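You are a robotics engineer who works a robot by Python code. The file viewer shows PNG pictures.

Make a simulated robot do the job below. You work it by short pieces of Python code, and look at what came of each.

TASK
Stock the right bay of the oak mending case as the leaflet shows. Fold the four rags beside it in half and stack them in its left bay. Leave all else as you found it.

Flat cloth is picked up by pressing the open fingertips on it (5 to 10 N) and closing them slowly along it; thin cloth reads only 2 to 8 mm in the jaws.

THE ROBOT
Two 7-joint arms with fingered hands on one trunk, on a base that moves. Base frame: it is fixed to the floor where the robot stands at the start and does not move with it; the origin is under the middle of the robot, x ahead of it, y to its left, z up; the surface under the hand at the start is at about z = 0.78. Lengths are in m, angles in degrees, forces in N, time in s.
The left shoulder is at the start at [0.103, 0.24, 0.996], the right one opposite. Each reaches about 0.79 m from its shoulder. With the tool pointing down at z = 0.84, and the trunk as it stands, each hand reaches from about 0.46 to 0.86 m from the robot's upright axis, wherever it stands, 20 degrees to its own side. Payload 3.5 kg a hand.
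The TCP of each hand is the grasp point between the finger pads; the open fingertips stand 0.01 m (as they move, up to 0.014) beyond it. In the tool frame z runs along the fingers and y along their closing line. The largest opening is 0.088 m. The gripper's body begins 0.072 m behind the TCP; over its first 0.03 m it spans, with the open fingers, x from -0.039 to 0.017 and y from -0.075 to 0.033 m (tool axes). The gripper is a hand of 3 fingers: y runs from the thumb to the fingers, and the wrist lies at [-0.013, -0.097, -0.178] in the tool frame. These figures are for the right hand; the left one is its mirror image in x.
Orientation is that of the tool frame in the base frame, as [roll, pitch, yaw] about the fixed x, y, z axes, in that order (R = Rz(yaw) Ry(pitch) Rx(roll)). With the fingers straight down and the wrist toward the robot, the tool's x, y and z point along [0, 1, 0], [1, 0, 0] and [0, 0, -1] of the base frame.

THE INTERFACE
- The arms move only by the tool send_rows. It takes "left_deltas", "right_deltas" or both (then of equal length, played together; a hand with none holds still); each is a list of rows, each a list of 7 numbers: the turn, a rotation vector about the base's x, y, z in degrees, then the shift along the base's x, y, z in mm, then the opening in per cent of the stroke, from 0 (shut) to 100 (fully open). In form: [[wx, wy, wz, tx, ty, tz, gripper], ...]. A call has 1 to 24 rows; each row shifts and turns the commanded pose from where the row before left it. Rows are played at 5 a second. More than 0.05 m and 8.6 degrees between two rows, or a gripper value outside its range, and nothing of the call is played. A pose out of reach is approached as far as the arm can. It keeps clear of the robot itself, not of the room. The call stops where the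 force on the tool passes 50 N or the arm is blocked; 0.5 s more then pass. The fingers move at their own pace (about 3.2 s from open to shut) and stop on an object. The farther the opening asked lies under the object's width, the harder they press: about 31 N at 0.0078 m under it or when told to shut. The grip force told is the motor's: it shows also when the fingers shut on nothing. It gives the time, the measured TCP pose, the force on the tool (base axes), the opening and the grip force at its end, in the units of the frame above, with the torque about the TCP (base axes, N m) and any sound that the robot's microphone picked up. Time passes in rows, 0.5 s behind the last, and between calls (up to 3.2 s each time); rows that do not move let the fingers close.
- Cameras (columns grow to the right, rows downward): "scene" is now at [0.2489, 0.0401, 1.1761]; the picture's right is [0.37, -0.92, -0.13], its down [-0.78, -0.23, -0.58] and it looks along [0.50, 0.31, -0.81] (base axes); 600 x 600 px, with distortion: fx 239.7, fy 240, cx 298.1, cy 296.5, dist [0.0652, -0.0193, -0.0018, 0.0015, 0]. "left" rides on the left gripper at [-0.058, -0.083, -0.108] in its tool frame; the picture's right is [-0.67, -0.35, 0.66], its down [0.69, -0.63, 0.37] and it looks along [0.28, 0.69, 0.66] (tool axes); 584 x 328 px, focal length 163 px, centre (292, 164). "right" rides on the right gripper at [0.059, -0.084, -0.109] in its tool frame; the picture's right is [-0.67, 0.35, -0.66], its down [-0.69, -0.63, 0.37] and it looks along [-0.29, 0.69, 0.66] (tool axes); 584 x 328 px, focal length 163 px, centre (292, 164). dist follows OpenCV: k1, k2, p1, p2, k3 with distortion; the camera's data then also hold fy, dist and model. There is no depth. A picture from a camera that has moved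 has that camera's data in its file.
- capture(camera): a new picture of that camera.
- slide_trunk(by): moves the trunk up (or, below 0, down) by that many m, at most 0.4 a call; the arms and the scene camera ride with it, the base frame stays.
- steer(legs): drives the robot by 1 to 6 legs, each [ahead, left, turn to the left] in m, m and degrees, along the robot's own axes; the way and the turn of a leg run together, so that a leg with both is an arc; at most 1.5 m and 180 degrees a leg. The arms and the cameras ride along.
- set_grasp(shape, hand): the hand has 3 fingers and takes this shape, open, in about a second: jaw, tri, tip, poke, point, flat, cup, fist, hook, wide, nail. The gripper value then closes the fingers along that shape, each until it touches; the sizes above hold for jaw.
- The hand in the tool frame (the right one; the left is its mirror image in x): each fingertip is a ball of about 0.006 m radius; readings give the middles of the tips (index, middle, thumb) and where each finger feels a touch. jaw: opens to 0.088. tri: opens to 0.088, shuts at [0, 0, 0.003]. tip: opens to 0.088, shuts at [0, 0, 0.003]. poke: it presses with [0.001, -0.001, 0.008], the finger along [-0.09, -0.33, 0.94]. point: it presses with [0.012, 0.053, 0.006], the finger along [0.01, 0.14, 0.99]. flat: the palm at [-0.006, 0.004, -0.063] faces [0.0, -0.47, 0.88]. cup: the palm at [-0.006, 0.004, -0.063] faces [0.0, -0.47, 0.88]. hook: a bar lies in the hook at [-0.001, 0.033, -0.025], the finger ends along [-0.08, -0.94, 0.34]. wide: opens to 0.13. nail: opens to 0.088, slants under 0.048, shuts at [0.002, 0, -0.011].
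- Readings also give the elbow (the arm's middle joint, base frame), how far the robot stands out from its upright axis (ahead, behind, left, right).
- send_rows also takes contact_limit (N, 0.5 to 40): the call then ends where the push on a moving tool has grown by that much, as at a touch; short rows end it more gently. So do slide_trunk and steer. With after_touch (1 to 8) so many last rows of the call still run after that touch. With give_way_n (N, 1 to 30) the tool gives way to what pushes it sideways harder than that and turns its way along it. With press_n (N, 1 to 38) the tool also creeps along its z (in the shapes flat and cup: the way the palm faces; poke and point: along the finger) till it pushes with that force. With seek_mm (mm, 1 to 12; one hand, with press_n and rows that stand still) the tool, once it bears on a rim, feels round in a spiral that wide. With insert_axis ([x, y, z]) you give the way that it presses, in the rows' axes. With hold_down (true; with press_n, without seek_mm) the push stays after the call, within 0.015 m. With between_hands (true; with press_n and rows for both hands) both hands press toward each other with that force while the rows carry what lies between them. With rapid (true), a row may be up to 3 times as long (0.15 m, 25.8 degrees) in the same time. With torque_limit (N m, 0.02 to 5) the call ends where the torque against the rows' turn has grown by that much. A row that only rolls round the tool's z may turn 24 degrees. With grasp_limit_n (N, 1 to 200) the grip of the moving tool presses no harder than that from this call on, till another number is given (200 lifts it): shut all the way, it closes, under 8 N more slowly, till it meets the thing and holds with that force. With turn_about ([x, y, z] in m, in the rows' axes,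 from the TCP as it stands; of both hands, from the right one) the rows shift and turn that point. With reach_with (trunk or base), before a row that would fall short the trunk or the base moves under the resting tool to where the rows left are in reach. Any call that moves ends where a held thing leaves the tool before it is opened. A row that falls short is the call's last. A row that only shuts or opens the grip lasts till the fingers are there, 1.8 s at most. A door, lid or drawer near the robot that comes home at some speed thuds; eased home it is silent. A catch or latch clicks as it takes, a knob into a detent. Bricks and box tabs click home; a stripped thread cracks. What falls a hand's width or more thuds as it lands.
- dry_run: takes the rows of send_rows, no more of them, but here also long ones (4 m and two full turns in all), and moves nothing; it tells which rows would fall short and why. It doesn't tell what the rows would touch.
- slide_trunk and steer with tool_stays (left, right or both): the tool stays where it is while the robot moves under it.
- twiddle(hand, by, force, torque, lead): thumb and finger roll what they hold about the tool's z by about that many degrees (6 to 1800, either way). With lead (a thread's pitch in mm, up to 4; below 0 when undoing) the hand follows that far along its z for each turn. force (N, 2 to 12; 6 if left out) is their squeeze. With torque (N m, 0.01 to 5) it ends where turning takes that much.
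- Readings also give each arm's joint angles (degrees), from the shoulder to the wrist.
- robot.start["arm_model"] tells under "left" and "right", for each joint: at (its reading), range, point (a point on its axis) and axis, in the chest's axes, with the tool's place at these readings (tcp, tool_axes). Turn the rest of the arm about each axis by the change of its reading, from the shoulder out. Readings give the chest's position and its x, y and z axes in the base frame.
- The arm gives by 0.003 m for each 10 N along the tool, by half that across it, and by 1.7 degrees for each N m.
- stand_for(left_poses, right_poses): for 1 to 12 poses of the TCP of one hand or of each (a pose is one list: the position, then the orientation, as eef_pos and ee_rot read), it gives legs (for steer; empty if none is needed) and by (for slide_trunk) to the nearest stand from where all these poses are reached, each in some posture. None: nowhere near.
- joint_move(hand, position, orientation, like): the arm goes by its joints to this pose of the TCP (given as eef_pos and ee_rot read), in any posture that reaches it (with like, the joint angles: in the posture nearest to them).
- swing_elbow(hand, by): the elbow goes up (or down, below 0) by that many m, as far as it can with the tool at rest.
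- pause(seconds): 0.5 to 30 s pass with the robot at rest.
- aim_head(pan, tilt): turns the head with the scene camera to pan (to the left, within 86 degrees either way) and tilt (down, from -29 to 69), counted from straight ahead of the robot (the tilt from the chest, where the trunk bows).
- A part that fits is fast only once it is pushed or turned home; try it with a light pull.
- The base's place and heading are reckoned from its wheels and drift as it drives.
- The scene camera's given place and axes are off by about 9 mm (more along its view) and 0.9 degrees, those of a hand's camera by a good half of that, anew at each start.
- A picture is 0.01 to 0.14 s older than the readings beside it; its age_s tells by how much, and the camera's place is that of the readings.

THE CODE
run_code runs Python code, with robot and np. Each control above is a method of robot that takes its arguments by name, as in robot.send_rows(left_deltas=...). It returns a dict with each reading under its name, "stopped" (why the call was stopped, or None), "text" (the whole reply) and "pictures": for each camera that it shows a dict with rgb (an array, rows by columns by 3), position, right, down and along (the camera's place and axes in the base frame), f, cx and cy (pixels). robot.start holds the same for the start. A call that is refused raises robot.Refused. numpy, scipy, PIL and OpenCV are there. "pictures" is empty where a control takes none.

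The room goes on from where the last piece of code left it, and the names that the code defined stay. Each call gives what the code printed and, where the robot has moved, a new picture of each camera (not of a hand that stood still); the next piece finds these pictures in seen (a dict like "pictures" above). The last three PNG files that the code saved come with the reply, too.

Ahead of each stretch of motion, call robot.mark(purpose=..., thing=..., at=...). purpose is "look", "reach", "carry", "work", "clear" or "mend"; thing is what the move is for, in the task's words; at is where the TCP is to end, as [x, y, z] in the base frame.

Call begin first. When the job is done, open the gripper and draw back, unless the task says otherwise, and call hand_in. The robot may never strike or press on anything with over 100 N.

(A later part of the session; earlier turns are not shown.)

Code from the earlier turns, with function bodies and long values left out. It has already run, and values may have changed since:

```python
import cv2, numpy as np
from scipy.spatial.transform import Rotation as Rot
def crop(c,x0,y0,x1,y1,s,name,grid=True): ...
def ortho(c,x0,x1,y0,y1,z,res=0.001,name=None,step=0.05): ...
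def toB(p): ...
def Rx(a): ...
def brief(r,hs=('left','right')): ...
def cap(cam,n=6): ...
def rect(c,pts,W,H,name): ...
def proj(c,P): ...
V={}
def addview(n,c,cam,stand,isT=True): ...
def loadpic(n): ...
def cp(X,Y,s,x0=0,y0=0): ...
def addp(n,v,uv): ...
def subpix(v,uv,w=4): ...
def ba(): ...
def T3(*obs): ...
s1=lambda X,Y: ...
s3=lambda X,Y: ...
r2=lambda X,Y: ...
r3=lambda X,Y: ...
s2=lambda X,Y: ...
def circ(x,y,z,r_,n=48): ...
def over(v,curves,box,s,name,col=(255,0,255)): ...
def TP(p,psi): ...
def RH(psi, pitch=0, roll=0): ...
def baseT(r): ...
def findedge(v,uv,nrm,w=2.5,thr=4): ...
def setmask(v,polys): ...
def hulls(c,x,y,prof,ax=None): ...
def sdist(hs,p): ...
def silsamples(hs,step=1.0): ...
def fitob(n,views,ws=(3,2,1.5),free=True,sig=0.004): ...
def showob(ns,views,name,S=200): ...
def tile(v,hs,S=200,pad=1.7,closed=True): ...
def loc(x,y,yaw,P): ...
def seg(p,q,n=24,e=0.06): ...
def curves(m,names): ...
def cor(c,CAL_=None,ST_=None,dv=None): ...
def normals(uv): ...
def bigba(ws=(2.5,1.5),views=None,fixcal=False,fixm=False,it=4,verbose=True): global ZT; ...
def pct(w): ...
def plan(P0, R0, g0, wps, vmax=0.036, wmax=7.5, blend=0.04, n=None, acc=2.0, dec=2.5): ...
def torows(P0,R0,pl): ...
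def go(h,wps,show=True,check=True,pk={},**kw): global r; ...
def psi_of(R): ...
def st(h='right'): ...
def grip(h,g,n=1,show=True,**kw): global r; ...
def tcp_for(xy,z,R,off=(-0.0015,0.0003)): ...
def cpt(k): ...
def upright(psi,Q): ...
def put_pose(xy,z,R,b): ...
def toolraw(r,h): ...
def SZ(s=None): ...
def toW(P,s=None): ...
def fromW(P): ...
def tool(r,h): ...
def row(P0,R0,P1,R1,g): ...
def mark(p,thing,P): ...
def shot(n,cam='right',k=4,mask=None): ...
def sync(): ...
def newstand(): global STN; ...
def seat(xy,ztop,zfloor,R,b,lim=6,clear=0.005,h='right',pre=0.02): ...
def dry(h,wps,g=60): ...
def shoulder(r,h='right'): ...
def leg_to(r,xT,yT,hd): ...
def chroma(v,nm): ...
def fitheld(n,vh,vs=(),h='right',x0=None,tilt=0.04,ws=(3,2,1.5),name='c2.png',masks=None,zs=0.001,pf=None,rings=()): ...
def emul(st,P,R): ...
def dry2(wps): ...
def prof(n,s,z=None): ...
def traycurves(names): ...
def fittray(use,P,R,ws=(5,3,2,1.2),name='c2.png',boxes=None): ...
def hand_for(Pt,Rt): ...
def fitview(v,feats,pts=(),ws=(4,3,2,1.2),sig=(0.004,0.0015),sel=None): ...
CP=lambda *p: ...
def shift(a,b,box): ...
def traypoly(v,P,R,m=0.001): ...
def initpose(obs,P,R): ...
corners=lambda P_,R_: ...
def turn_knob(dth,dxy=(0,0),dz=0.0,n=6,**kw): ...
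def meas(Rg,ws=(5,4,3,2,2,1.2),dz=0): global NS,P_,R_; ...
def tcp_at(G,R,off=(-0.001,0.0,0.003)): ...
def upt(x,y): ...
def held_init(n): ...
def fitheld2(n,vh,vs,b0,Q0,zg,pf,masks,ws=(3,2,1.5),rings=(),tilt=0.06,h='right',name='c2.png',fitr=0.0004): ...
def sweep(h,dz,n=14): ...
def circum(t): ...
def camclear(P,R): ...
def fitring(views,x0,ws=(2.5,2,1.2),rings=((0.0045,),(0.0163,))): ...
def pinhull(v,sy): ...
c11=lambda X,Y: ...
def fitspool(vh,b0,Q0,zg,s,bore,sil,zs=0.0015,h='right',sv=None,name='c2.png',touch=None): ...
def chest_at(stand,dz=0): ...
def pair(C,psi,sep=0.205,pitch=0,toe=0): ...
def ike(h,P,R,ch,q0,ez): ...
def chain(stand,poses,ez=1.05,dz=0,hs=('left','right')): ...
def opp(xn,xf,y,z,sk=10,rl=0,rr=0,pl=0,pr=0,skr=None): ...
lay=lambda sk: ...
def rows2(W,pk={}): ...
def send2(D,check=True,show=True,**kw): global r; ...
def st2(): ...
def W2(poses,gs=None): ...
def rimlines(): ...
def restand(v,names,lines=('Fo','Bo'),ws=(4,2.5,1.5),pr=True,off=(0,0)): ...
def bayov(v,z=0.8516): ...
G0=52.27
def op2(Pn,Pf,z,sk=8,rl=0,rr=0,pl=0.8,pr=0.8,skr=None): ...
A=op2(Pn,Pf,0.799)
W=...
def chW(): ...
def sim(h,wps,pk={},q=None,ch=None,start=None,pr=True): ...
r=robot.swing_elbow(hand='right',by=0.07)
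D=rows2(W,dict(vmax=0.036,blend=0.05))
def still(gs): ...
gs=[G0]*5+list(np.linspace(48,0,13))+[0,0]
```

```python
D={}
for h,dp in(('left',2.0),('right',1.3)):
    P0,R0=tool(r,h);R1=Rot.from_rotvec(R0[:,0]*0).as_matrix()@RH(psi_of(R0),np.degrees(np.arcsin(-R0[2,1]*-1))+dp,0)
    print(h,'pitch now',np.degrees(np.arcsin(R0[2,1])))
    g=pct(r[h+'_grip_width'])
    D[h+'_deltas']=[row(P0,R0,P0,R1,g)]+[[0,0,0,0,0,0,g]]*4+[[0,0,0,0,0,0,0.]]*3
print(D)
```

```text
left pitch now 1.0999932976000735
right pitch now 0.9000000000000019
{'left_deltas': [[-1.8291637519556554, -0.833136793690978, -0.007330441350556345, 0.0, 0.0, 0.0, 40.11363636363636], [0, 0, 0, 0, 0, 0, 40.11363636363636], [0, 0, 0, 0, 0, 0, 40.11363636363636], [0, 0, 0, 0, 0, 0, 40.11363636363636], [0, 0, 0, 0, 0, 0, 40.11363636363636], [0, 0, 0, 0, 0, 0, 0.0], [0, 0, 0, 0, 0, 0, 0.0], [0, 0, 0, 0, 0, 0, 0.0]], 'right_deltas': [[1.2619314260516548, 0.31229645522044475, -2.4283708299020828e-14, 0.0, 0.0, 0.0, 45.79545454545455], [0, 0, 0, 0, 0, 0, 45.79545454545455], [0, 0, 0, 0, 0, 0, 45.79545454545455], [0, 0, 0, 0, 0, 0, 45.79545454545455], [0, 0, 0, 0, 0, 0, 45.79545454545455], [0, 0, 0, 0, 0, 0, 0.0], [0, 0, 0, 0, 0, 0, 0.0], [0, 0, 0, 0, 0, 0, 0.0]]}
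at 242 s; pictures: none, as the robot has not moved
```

```python
send2(D,check=False,press_n=7)
print(r['left_fingertips'],r['right_fingertips'])
shot('S48','scene');shot('L48','left');shot('R48','right')
crop(V['S48'],180,220,340,380,6,'c1.png');crop(V['R48'],180,80,420,328,4,'c2.png');crop(V['L48'],200,80,440,328,4,'c3.png')
```

```text
l P [ 0.5976 -0.2666  0.7908] psi -82.0 z [ 0.012 -0.048 -0.999] F [ 0.6 -3.   4.1] w 0.0316 gf 0.1 q [ 31.  33. -12.  92.  95. -94. -20.] elb [ 0.346 -0.022  0.91 ]
r P [ 0.393  -0.2592  0.7917] psi 81.8 z [ 0.002  0.028 -1.   ] F [-0.3  0.7  5.5] w 0.0406 gf 0.1 q [ 61.  12. -72. 100.  72. -68.  17.] elb [ 0.32  -0.64   0.956]
t 243.4 stop stopped in row 3 (left hand): the held thing left the tool; the commanded pose is now the measured one trunk [-0.216, 0.238] base [  0.0616  -0.3484 -12.    ]
  >> left joints allow a turn about the tool's z of: [210.0, -90.0]
  >> right joints allow a turn about the tool's z of: [80.0, -100.0]
  >> stopped in row 3 (left hand): the held thing left the tool; the commanded pose is now the measured one
[[-0.0052, 0.0237, 0.0026], [0.0084, 0.0251, 0.0044], [0.0003, -0.0195, 0.0027]] [[0.0056, 0.0262, 0.0036], [-0.0088, 0.0245, 0.0033], [0.0003, -0.028, 0.0023]]
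at 244 s; pictures: scene, left, c1.png, c2.png, c3.png
```

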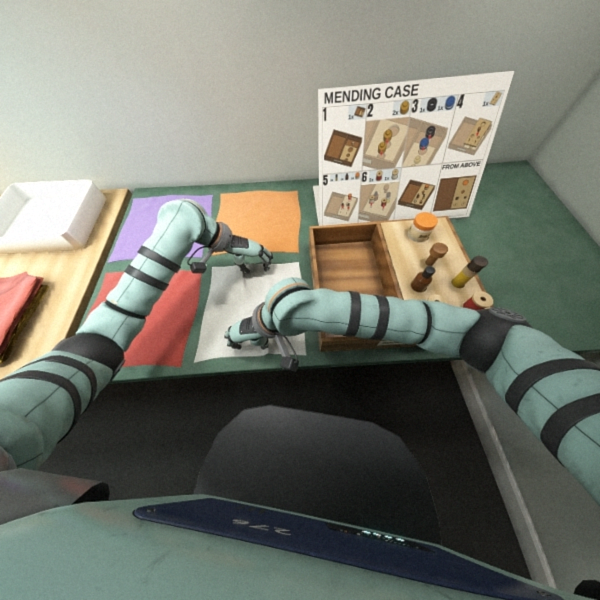

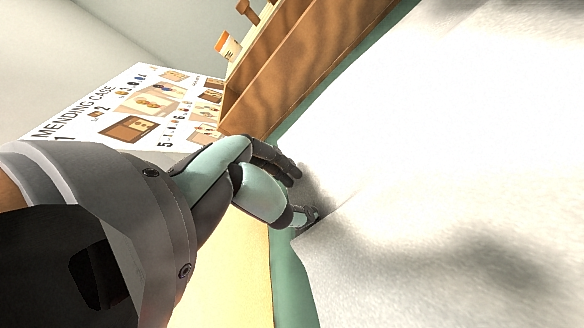

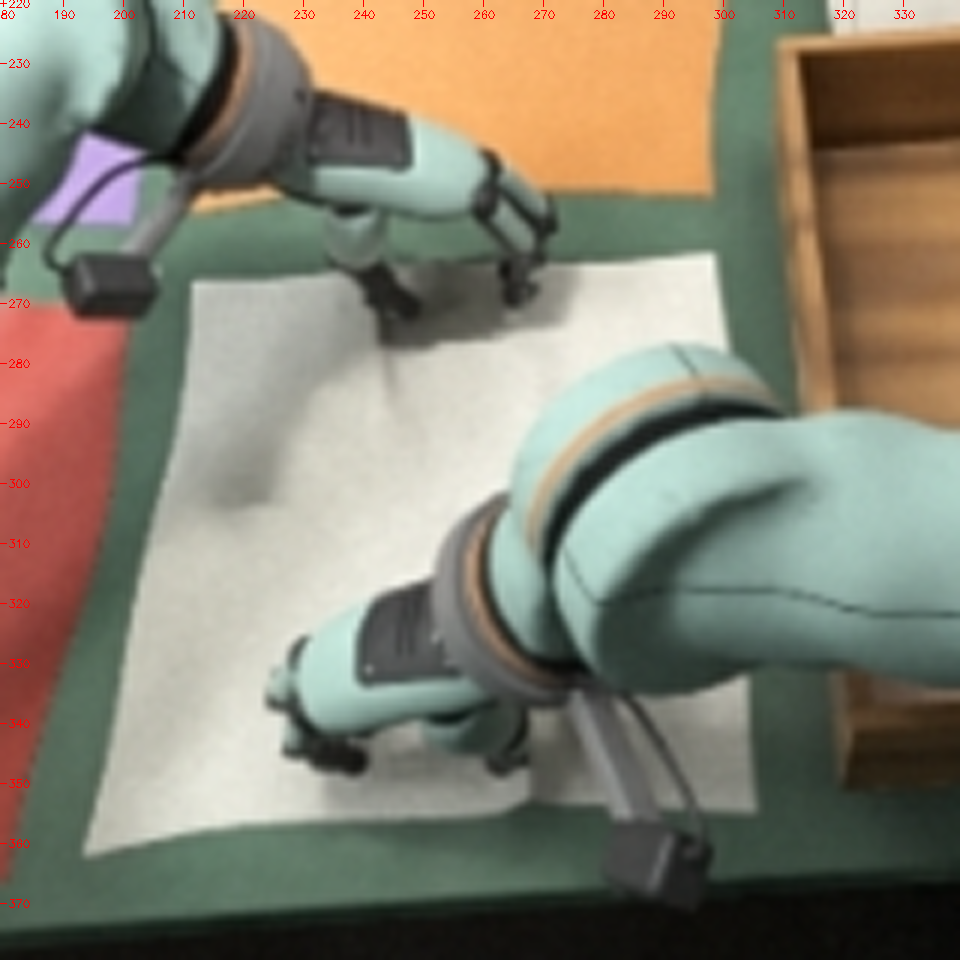

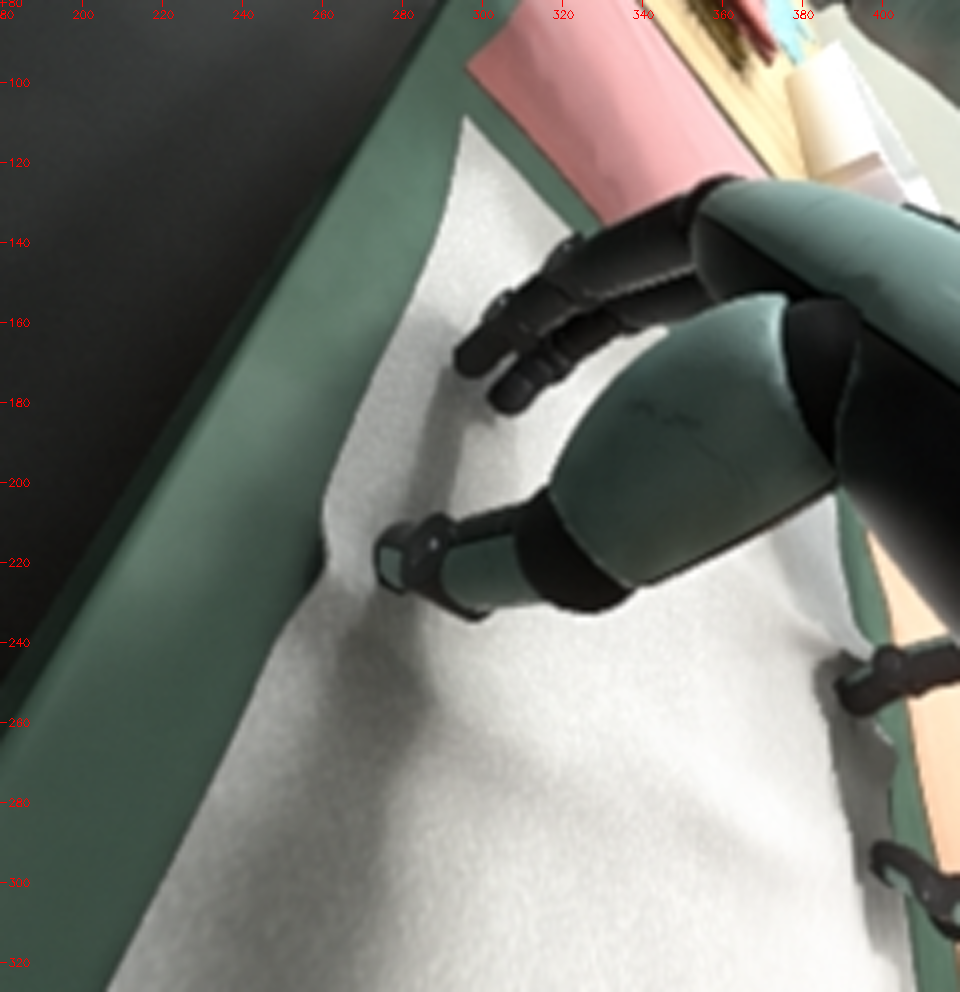

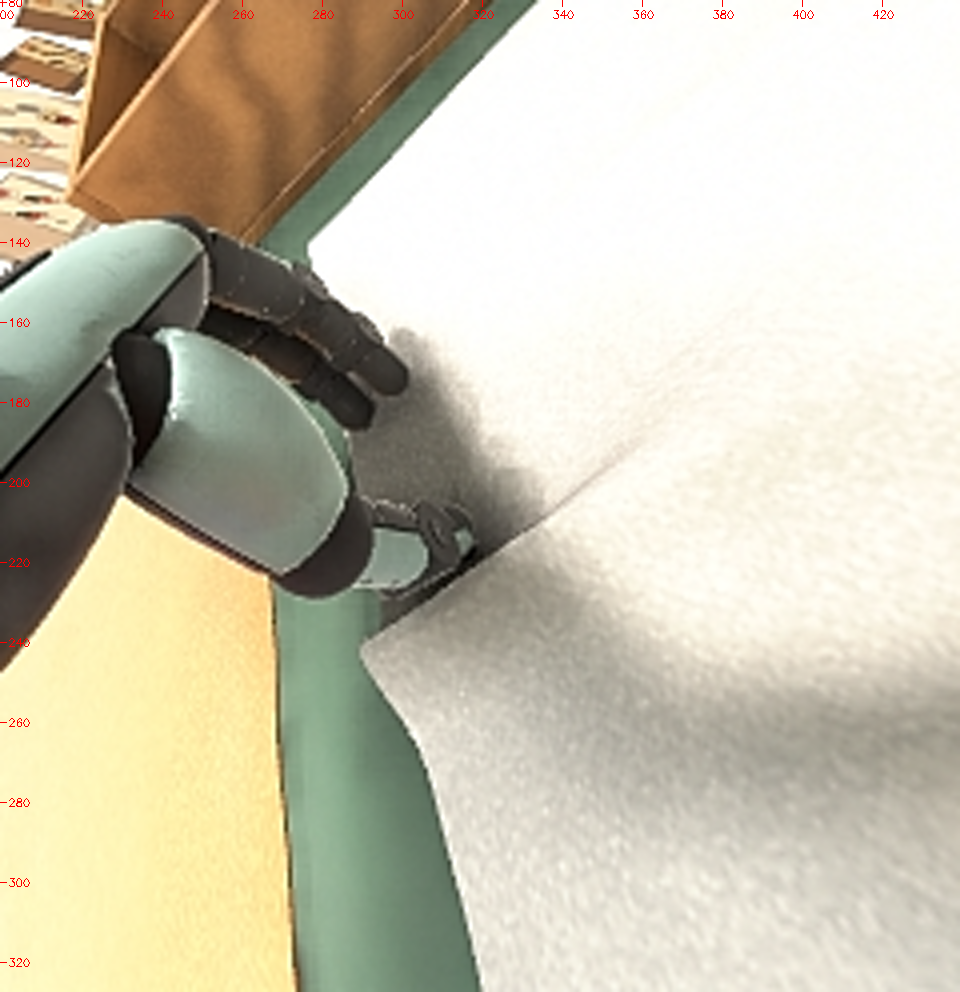

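```python
gl,gr=pct(r['left_grip_width']),pct(r['right_grip_width'])
send2({'left_deltas':[[0,0,0,0,0,0,gl]]*5,'right_deltas':[[0,0,0,0,0,0,gr]]*5},check=False,press_n=9)
print(r['left_fingertips'],r['right_fingertips'],r.get('left_mean force'),r.get('right_mean force'))
shot('L49','left');shot('R49','right')
crop(V['R49'],180,80,420,328,4,'c2.png');crop(V['L49'],200,80,440,328,4,'c3.png')
```

```text
l P [ 0.5977 -0.2654  0.7913] psi -81.9 z [ 0.011 -0.042 -0.999] F [ 0.5 -0.3 10.4] w 0.0325 gf 0.1 q [ 32.  33. -12.  92.  95. -94. -20.] elb [ 0.347 -0.022  0.911]
r P [ 0.3927 -0.2595  0.7912] psi 81.7 z [ 0.003  0.022 -1.   ] F [-1.  -2.6 11.5] w 0.0391 gf 0.1 q [ 61.  12. -72.  99.  72. -68.  17.] elb [ 0.32  -0.639  0.956]
t 245.0 stop None trunk [-0.216, 0.238] base [  0.0616  -0.3484 -12.    ]
  >> left joints allow a turn about the tool's z of: [210.0, -90.0]
  >> right joints allow a turn about the tool's z of: [80.0, -100.0]
[[-0.0054, 0.021, 0.003], [0.0087, 0.0224, 0.0028], [-0.0003, -0.0219, 0.0029]] [[0.0056, 0.0262, 0.0036], [-0.0088, 0.0245, 0.0033], [0.0003, -0.028, 0.0023]] [0.64, -0.41, 8.48] [0.41, -1.93, 8.15]
at 245 s; pictures: scene, c2.png, c3.png
```

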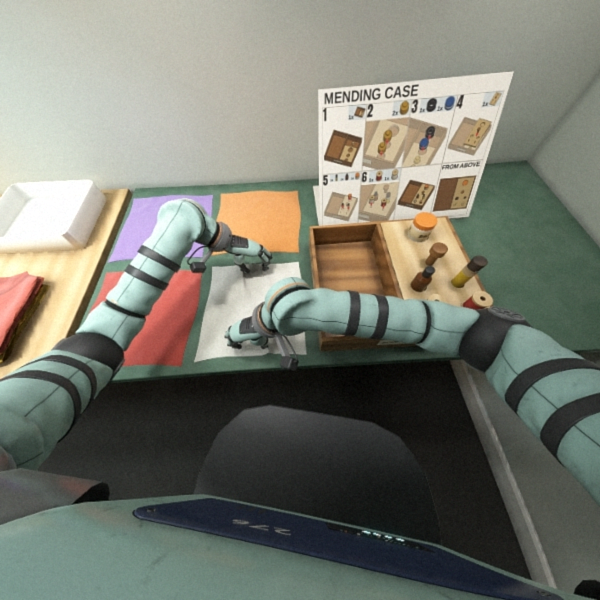

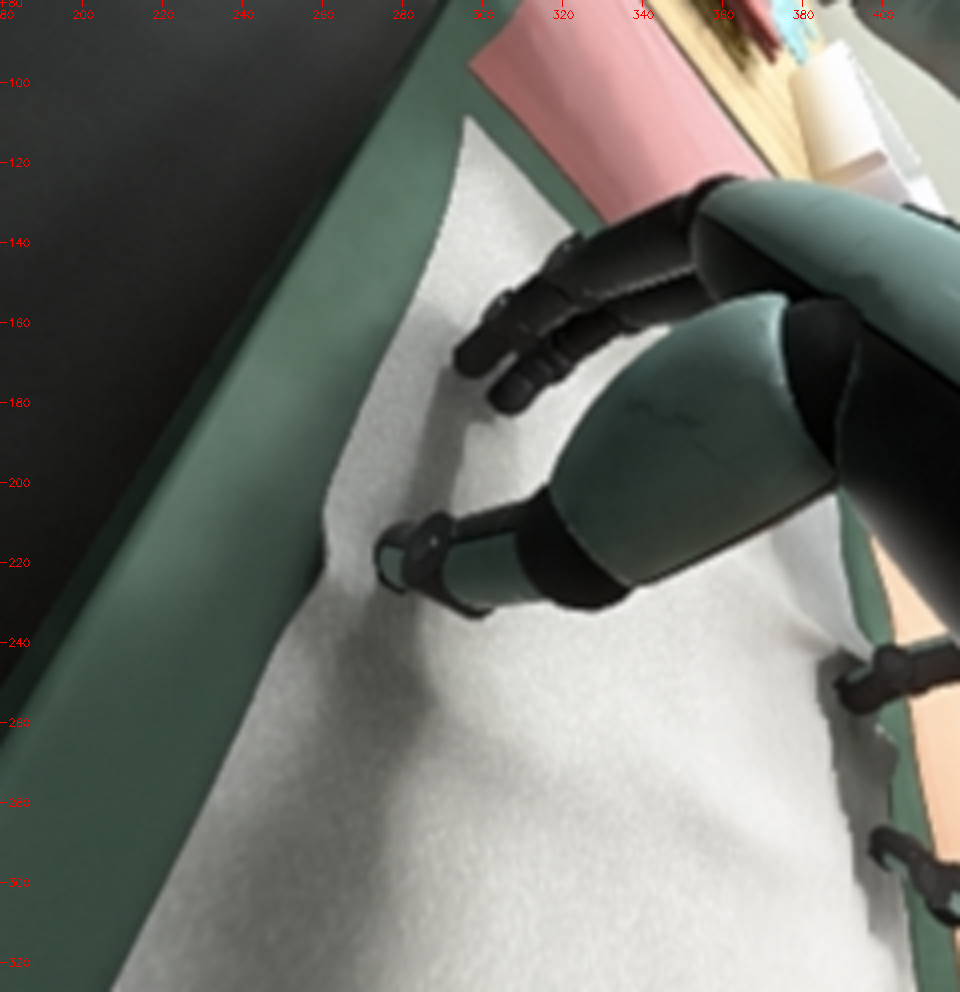

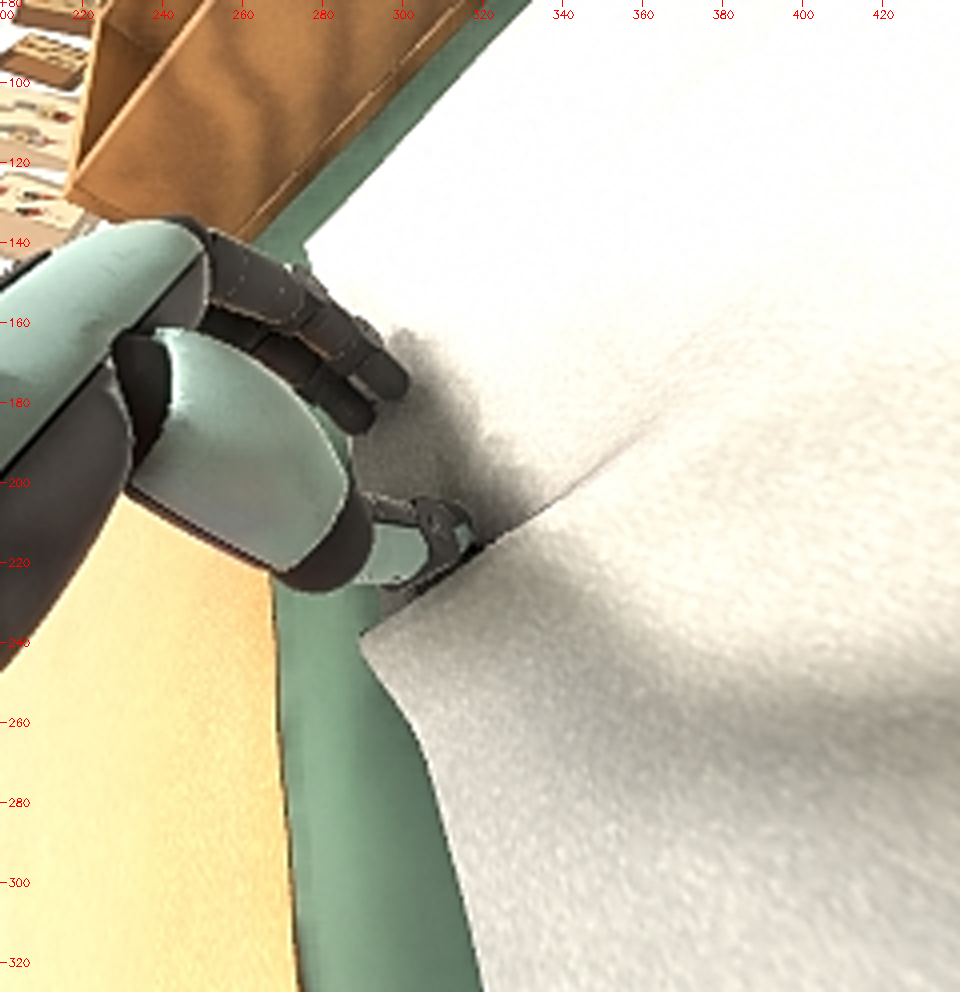

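```python
send2(still([0,0]),check=False)
print(r['left_fingertips'],r['right_fingertips'],r.get('left_mean force'),r.get('right_mean force'))
shot('S50','scene');shot('L50','left');shot('R50','right')
crop(V['S50'],180,220,340,380,6,'c1.png');crop(V['R50'],180,80,420,328,4,'c2.png');crop(V['L50'],200,80,440,328,4,'c3.png')
```

```text
l P [ 0.5982 -0.2643  0.7895] psi -82.0 z [ 0.014 -0.047 -0.999] F [0.5 1.7 6.3] w 0.0 gf 30.6 q [ 31.  33. -12.  92.  95. -94. -20.] elb [ 0.346 -0.022  0.91 ]
r P [ 0.3931 -0.2588  0.7884] psi 81.8 z [ 0.002  0.03  -1.   ] F [ 1.3 -1.5  1.5] w 0.0 gf 31.7 q [ 60.  12. -72.  99.  71. -67.  17.] elb [ 0.319 -0.64   0.954]
t 247.9 stop None trunk [-0.216, 0.238] base [  0.0616  -0.3484 -12.    ]
  >> left joints allow a turn about the tool's z of: [210.0, -90.0]
  >> right joints allow a turn about the tool's z of: [80.0, -100.0]
[[-0.0044, -0.0078, 0.0002], [0.0093, -0.0041, 0.0], [0.0019, -0.0069, -0.0005]] [[0.0039, -0.0065, -0.0001], [-0.009, -0.0054, 0.0011], [-0.002, -0.0055, 0.0]] [-0.05, 0.91, 8.99] [0.92, -1.37, 7.29]
at 248 s; pictures: scene, right, left, c1.png, c2.png, c3.png
```

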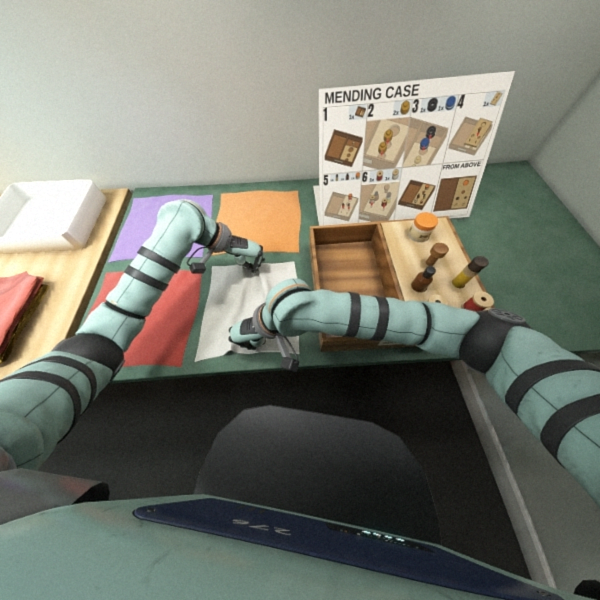

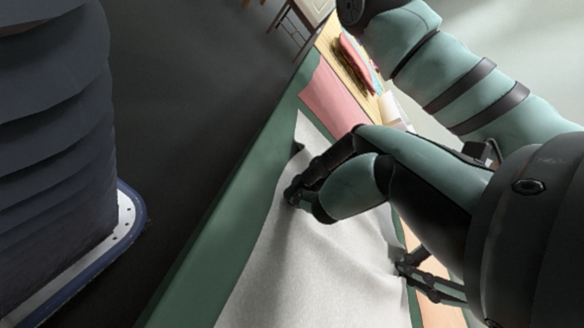

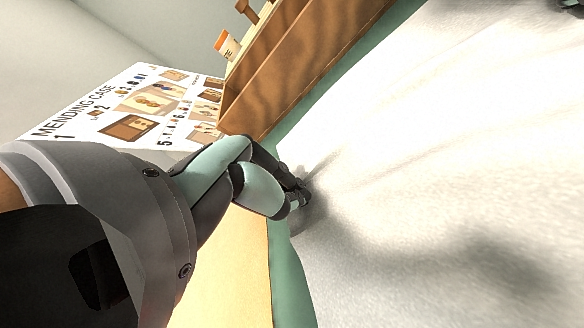

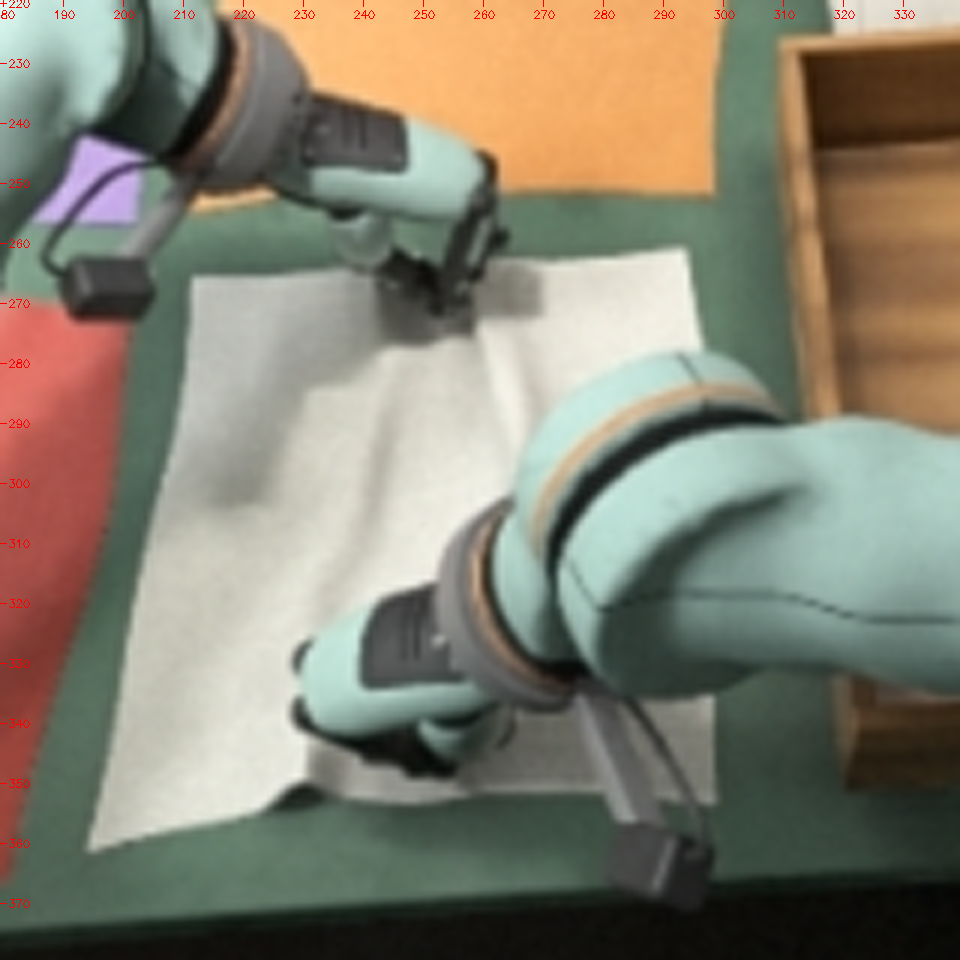

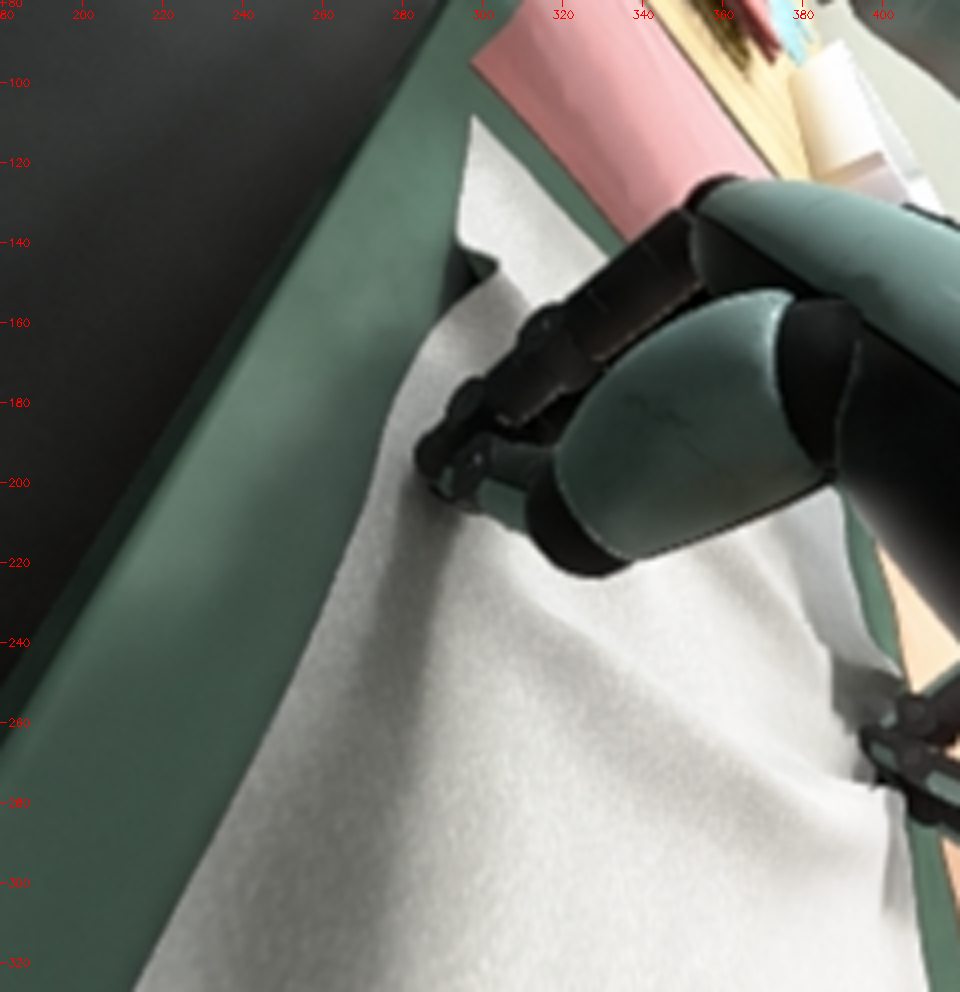

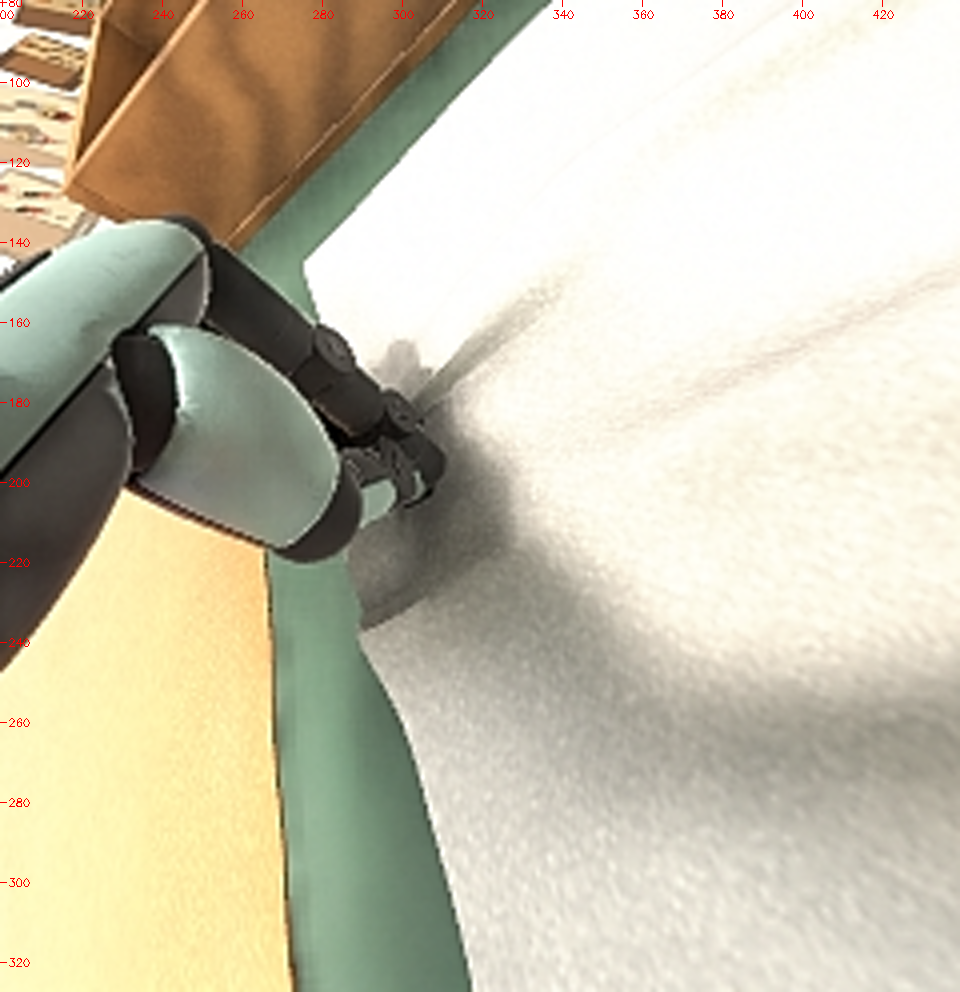

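```python
ortho(cor('S50'),0.34,0.66,-0.41,-0.11,0.782,0.0003,'c1.png',step=0.02)
ortho(cor('R50'),0.34,0.50,-0.41,-0.11,0.782,0.00025,'c2.png',step=0.02)
ortho(cor('L50'),0.50,0.66,-0.41,-0.11,0.782,0.00025,'c3.png',step=0.02)
```

```text
at 248 s; pictures: c1.png, c2.png, c3.png
```

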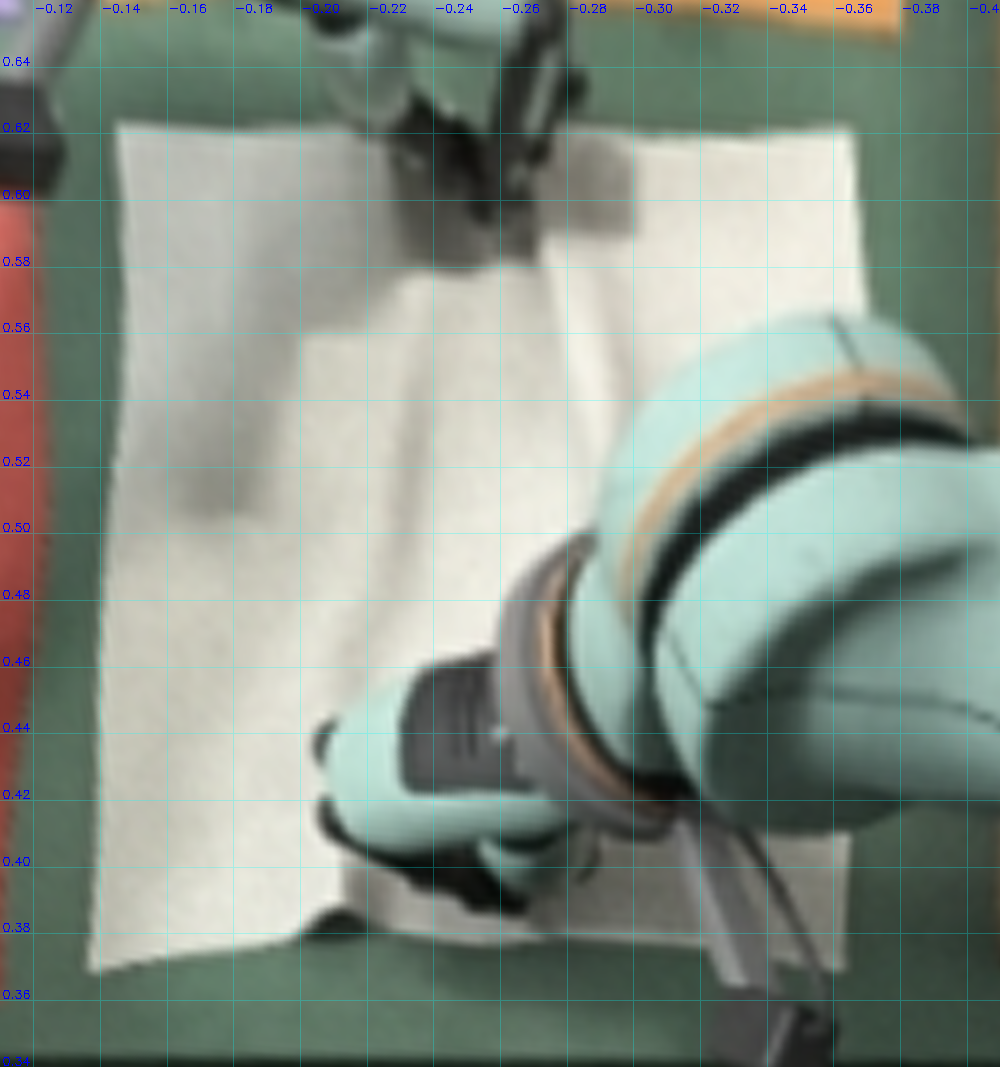

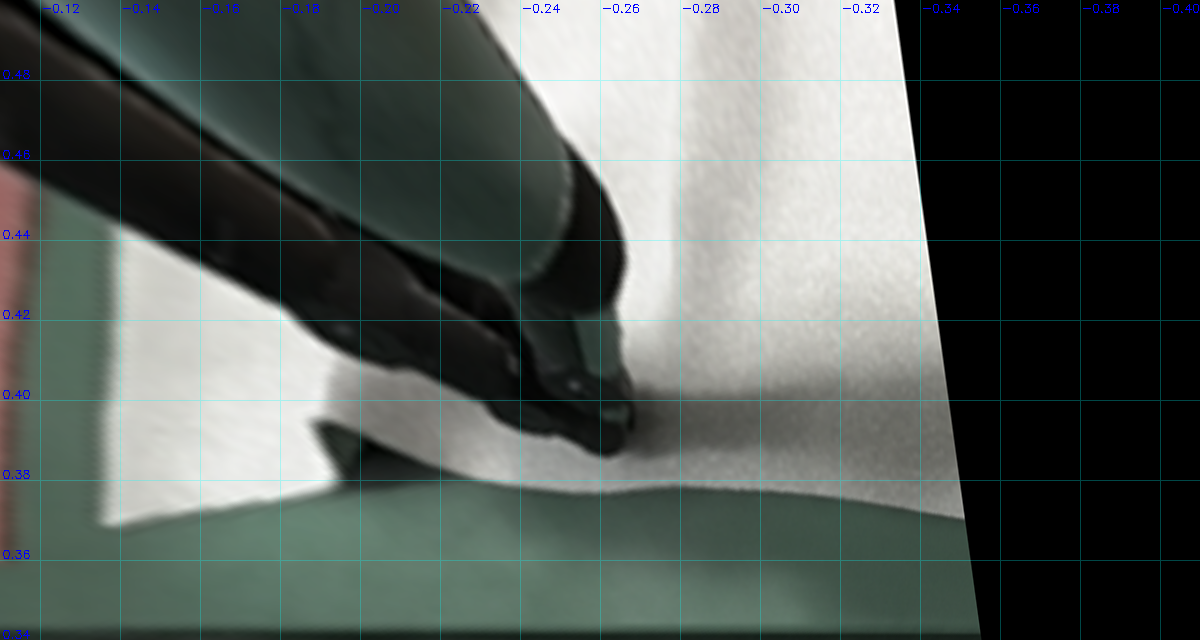

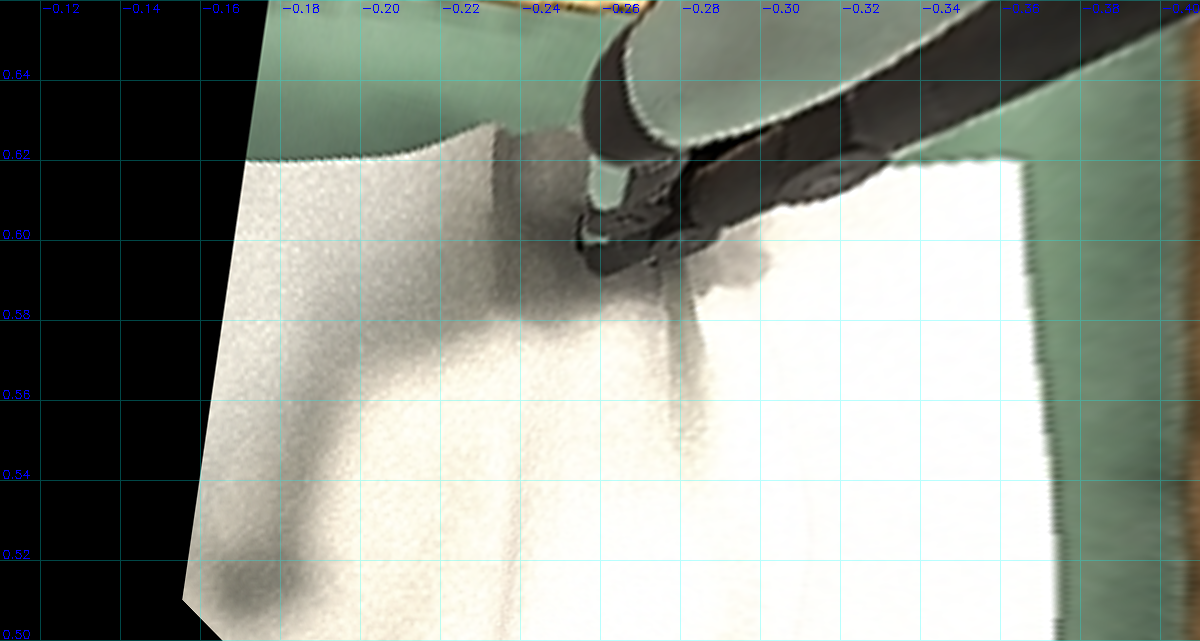

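```python
mark('mend','white rag',[0.394,-0.32,0.794])
def pp(xn,yn,zn,xf,yf,zf,pr=1.0,pl=1.0,sk=8,rl=0,rr=0):
    return {'left':(np.array([xf,yf,zf]),RH(-90+sk,pl,rl)),'right':(np.array([xn,yn,zn]),RH(90-sk,pr,-rr))}
p1=pp(0.395,-0.260,0.812,0.598,-0.264,0.812,2,1)
p2=pp(0.400,-0.293,0.812,0.594,-0.295,0.812,6,-5)
p3=pp(0.400,-0.293,0.7955,0.594,-0.295,0.7965,6,-5)
D1=rows2(W2([p1],[30]),dict(n=3));send2(D1,show=False)
D2=rows2(W2([p2,p3],[100,100]),dict(n=12,blend=0.01))
for k in D2:
    for row_ in D2[k]: row_[6]=100.
send2(D2)
print(r['left_fingertips'],r['right_fingertips'])
shot('S51','scene');ortho(cor('S51'),0.34,0.66,-0.41,-0.11,0.782,0.0004,'c1.png',step=0.02)
```

```text
l P [ 0.5937 -0.2951  0.7965] psi -81.8 z [-0.011  0.09  -0.996] F [ 0.7 -1.9  0.9] w 0.0812 gf 0.0 q [ 38.  33. -20.  93.  91. -98.  -8.] elb [ 0.372 -0.038  0.923]
r P [ 0.4001 -0.2939  0.7951] psi 82.2 z [ 0.018  0.105 -0.994] F [1.  0.  0.9] w 0.0871 gf 0.0 q [ 57.  20. -70. 105.  73. -62.  10.] elb [ 0.305 -0.683  0.951]
t 251.9 stop None trunk [-0.216, 0.238] base [  0.0616  -0.3484 -12.    ]
  >> left joints allow a turn about the tool's z of: [220.0, -100.0]
  >> right joints allow a turn about the tool's z of: [80.0, -240.0]
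[[-0.0055, 0.0487, 0.0021], [0.0086, 0.0506, 0.0042], [-0.0004, -0.0496, 0.0014]] [[0.0052, 0.0483, 0.0022], [-0.0091, 0.0491, 0.0041], [0.0001, -0.0509, 0.0017]]
at 253 s; pictures: scene, right, left, c1.png
```

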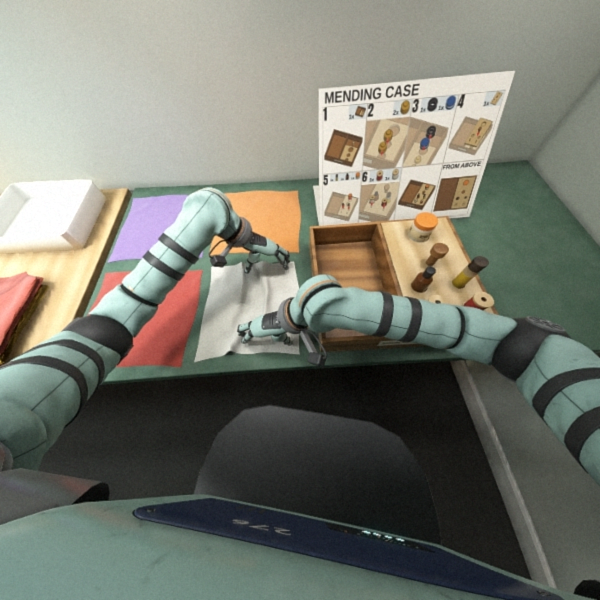

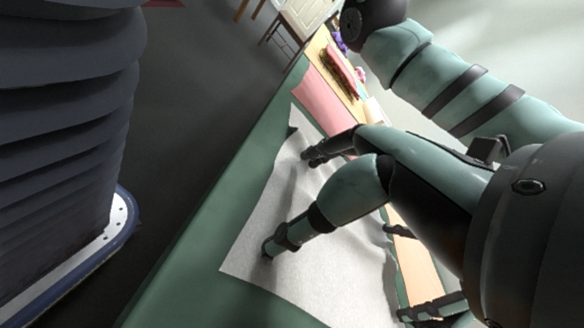

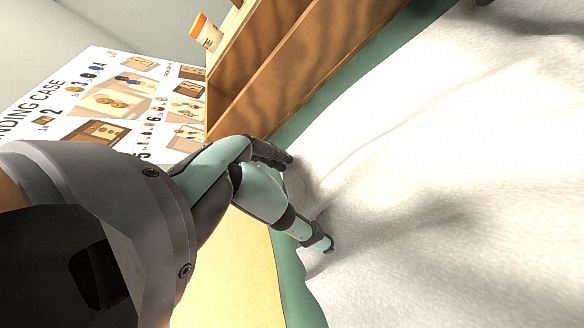

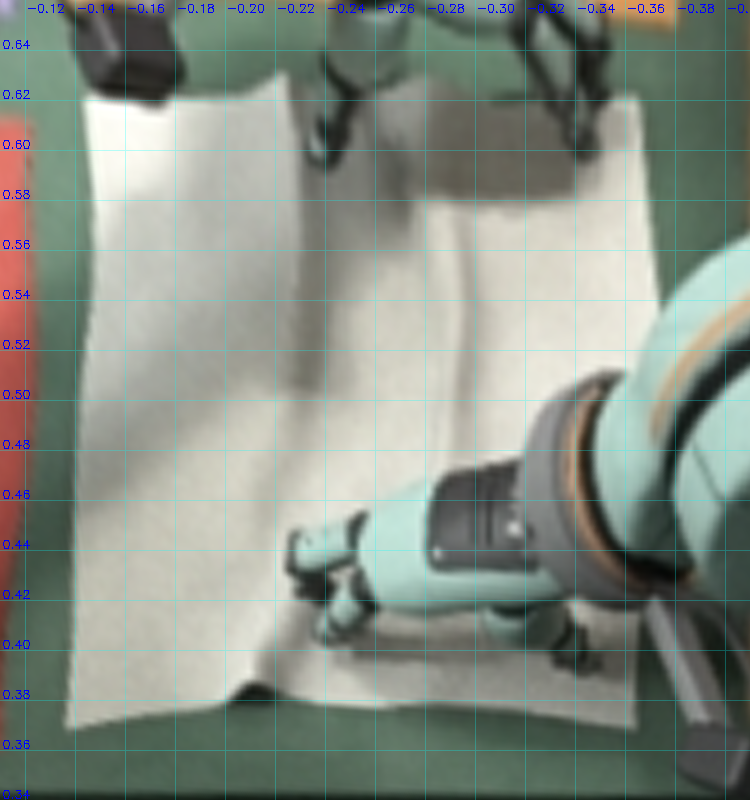

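```python
def shift_rows(v,n,g): 
    d=toB(SZ().T@np.array(v,float))*1000/n
    return [[0,0,0,float(d[0]),float(d[1]),float(d[2]),float(g)]]*n
D={'left_deltas':[[0,0,0,0,0,0,100.]]*3+shift_rows([0,-0.029,0],6,100),'right_deltas':[[0,0,0,0,0,0,100.]]*3+shift_rows([0,-0.026,0],6,100)}
send2(D,check=False,press_n=4.5)
shot('S52','scene');ortho(cor('S52'),0.34,0.66,-0.42,-0.11,0.782,0.0004,'c1.png',step=0.02)
```

```text
l P [ 0.5936 -0.323   0.7944] psi -81.8 z [-0.009  0.085 -0.996] F [0.  2.7 4.5] w 0.0809 gf 0.0 q [ 40.  30. -22.  91.  88. -96.  -7.] elb [ 0.38  -0.057  0.922]
r P [ 0.4001 -0.3186  0.7923] psi 82.2 z [ 0.019  0.103 -0.995] F [0.1 0.9 3.5] w 0.0822 gf 0.0 q [ 56.  25. -69. 108.  74. -61.   7.] elb [ 0.297 -0.705  0.954]
t 256.9 stop None trunk [-0.216, 0.238] base [  0.0616  -0.3484 -12.    ]
  >> left joints allow a turn about the tool's z of: [220.0, -100.0]
  >> right joints allow a turn about the tool's z of: [90.0, -240.0]
at 257 s; pictures: scene, right, left, c1.png
```

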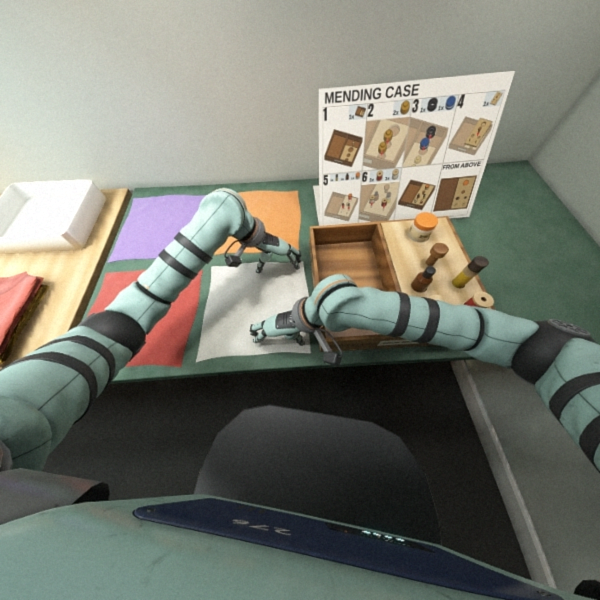

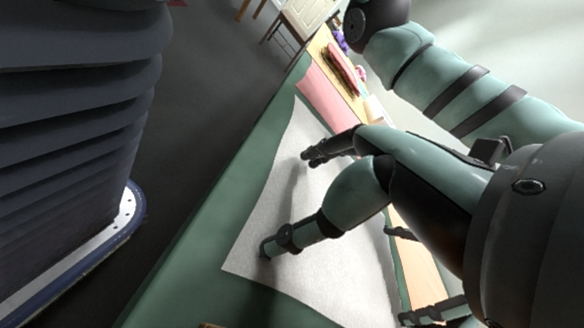

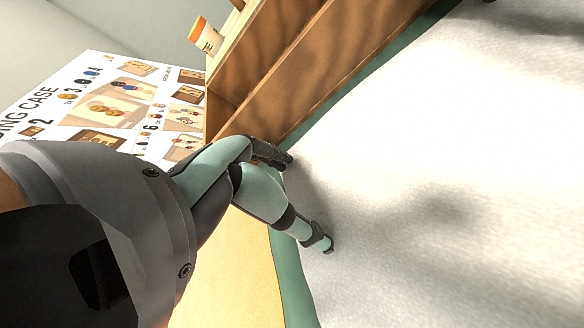

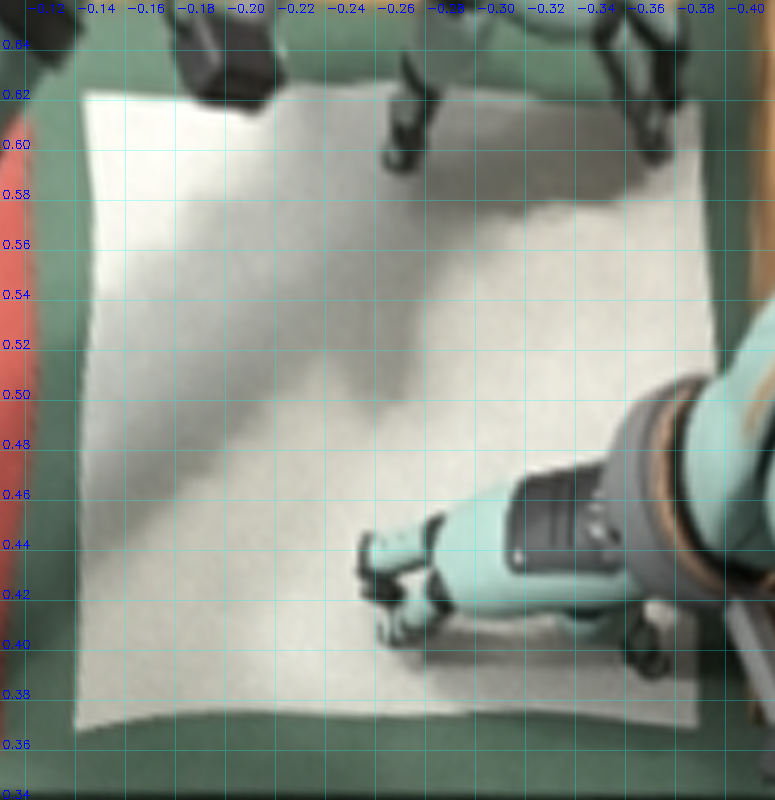

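```python
mark('reach','white rag',[0.398,-0.2645,0.791])
p1=pp(0.400,-0.315,0.808,0.595,-0.319,0.808,4,-2,6)
p2=pp(0.398,-0.2645,0.808,0.602,-0.267,0.808,1.3,1.3,0)
p3=pp(0.398,-0.2645,0.7925,0.602,-0.267,0.7925,1.3,1.3,0)
send2(rows2(W2([p1,p2,p3],100),dict(vmax=0.016,blend=0.012)),show=False)
send2(still([100]*5),check=False,press_n=9)
print(r['left_fingertips'],r['right_fingertips'],r.get('left_mean force'),r.get('right_mean force'))
def look(n,box=(180,220,340,380)):
    shot('S%d'%n,'scene');shot('L%d'%n,'left');shot('R%d'%n,'right')
    crop(V['S%d'%n],*box,6,'c1.png');crop(V['R%d'%n],170,70,440,328,4,'c2.png');crop(V['L%d'%n],190,70,460,328,4,'c3.png')
look(53)
```

```text
l P [ 0.6024 -0.2675  0.789 ] psi -90.2 z [ 0.007 -0.024 -1.   ] F [0.6 1.6 8.3] w 0.08 gf 0.1 q [ 36.  35. -16.  86. 101. -97. -26.] elb [ 0.366 -0.025  0.924]
r P [ 0.3978 -0.2644  0.789 ] psi 89.9 z [ 0.     0.023 -1.   ] F [1.2 0.3 8.2] w 0.0818 gf 0.0 q [ 64.  13. -73.  96.  81. -65.   4.] elb [ 0.33  -0.642  0.969]
t 260.9 stop None trunk [-0.216, 0.238] base [  0.0616  -0.3484 -12.    ]
  >> left joints allow a turn about the tool's z of: [210.0, -100.0]
  >> right joints allow a turn about the tool's z of: [90.0, -90.0]
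[[-0.0055, 0.0487, 0.0021], [0.009, 0.0503, 0.0029], [-0.0003, -0.051, 0.001]] [[0.0052, 0.0483, 0.0022], [-0.0101, 0.0508, 0.0032], [0.0001, -0.0498, 0.0005]] [0.02, 0.93, 5.93] [0.74, 0.85, 5.8]
at 263 s; pictures: scene, right, left, c1.png, c2.png, c3.png
```

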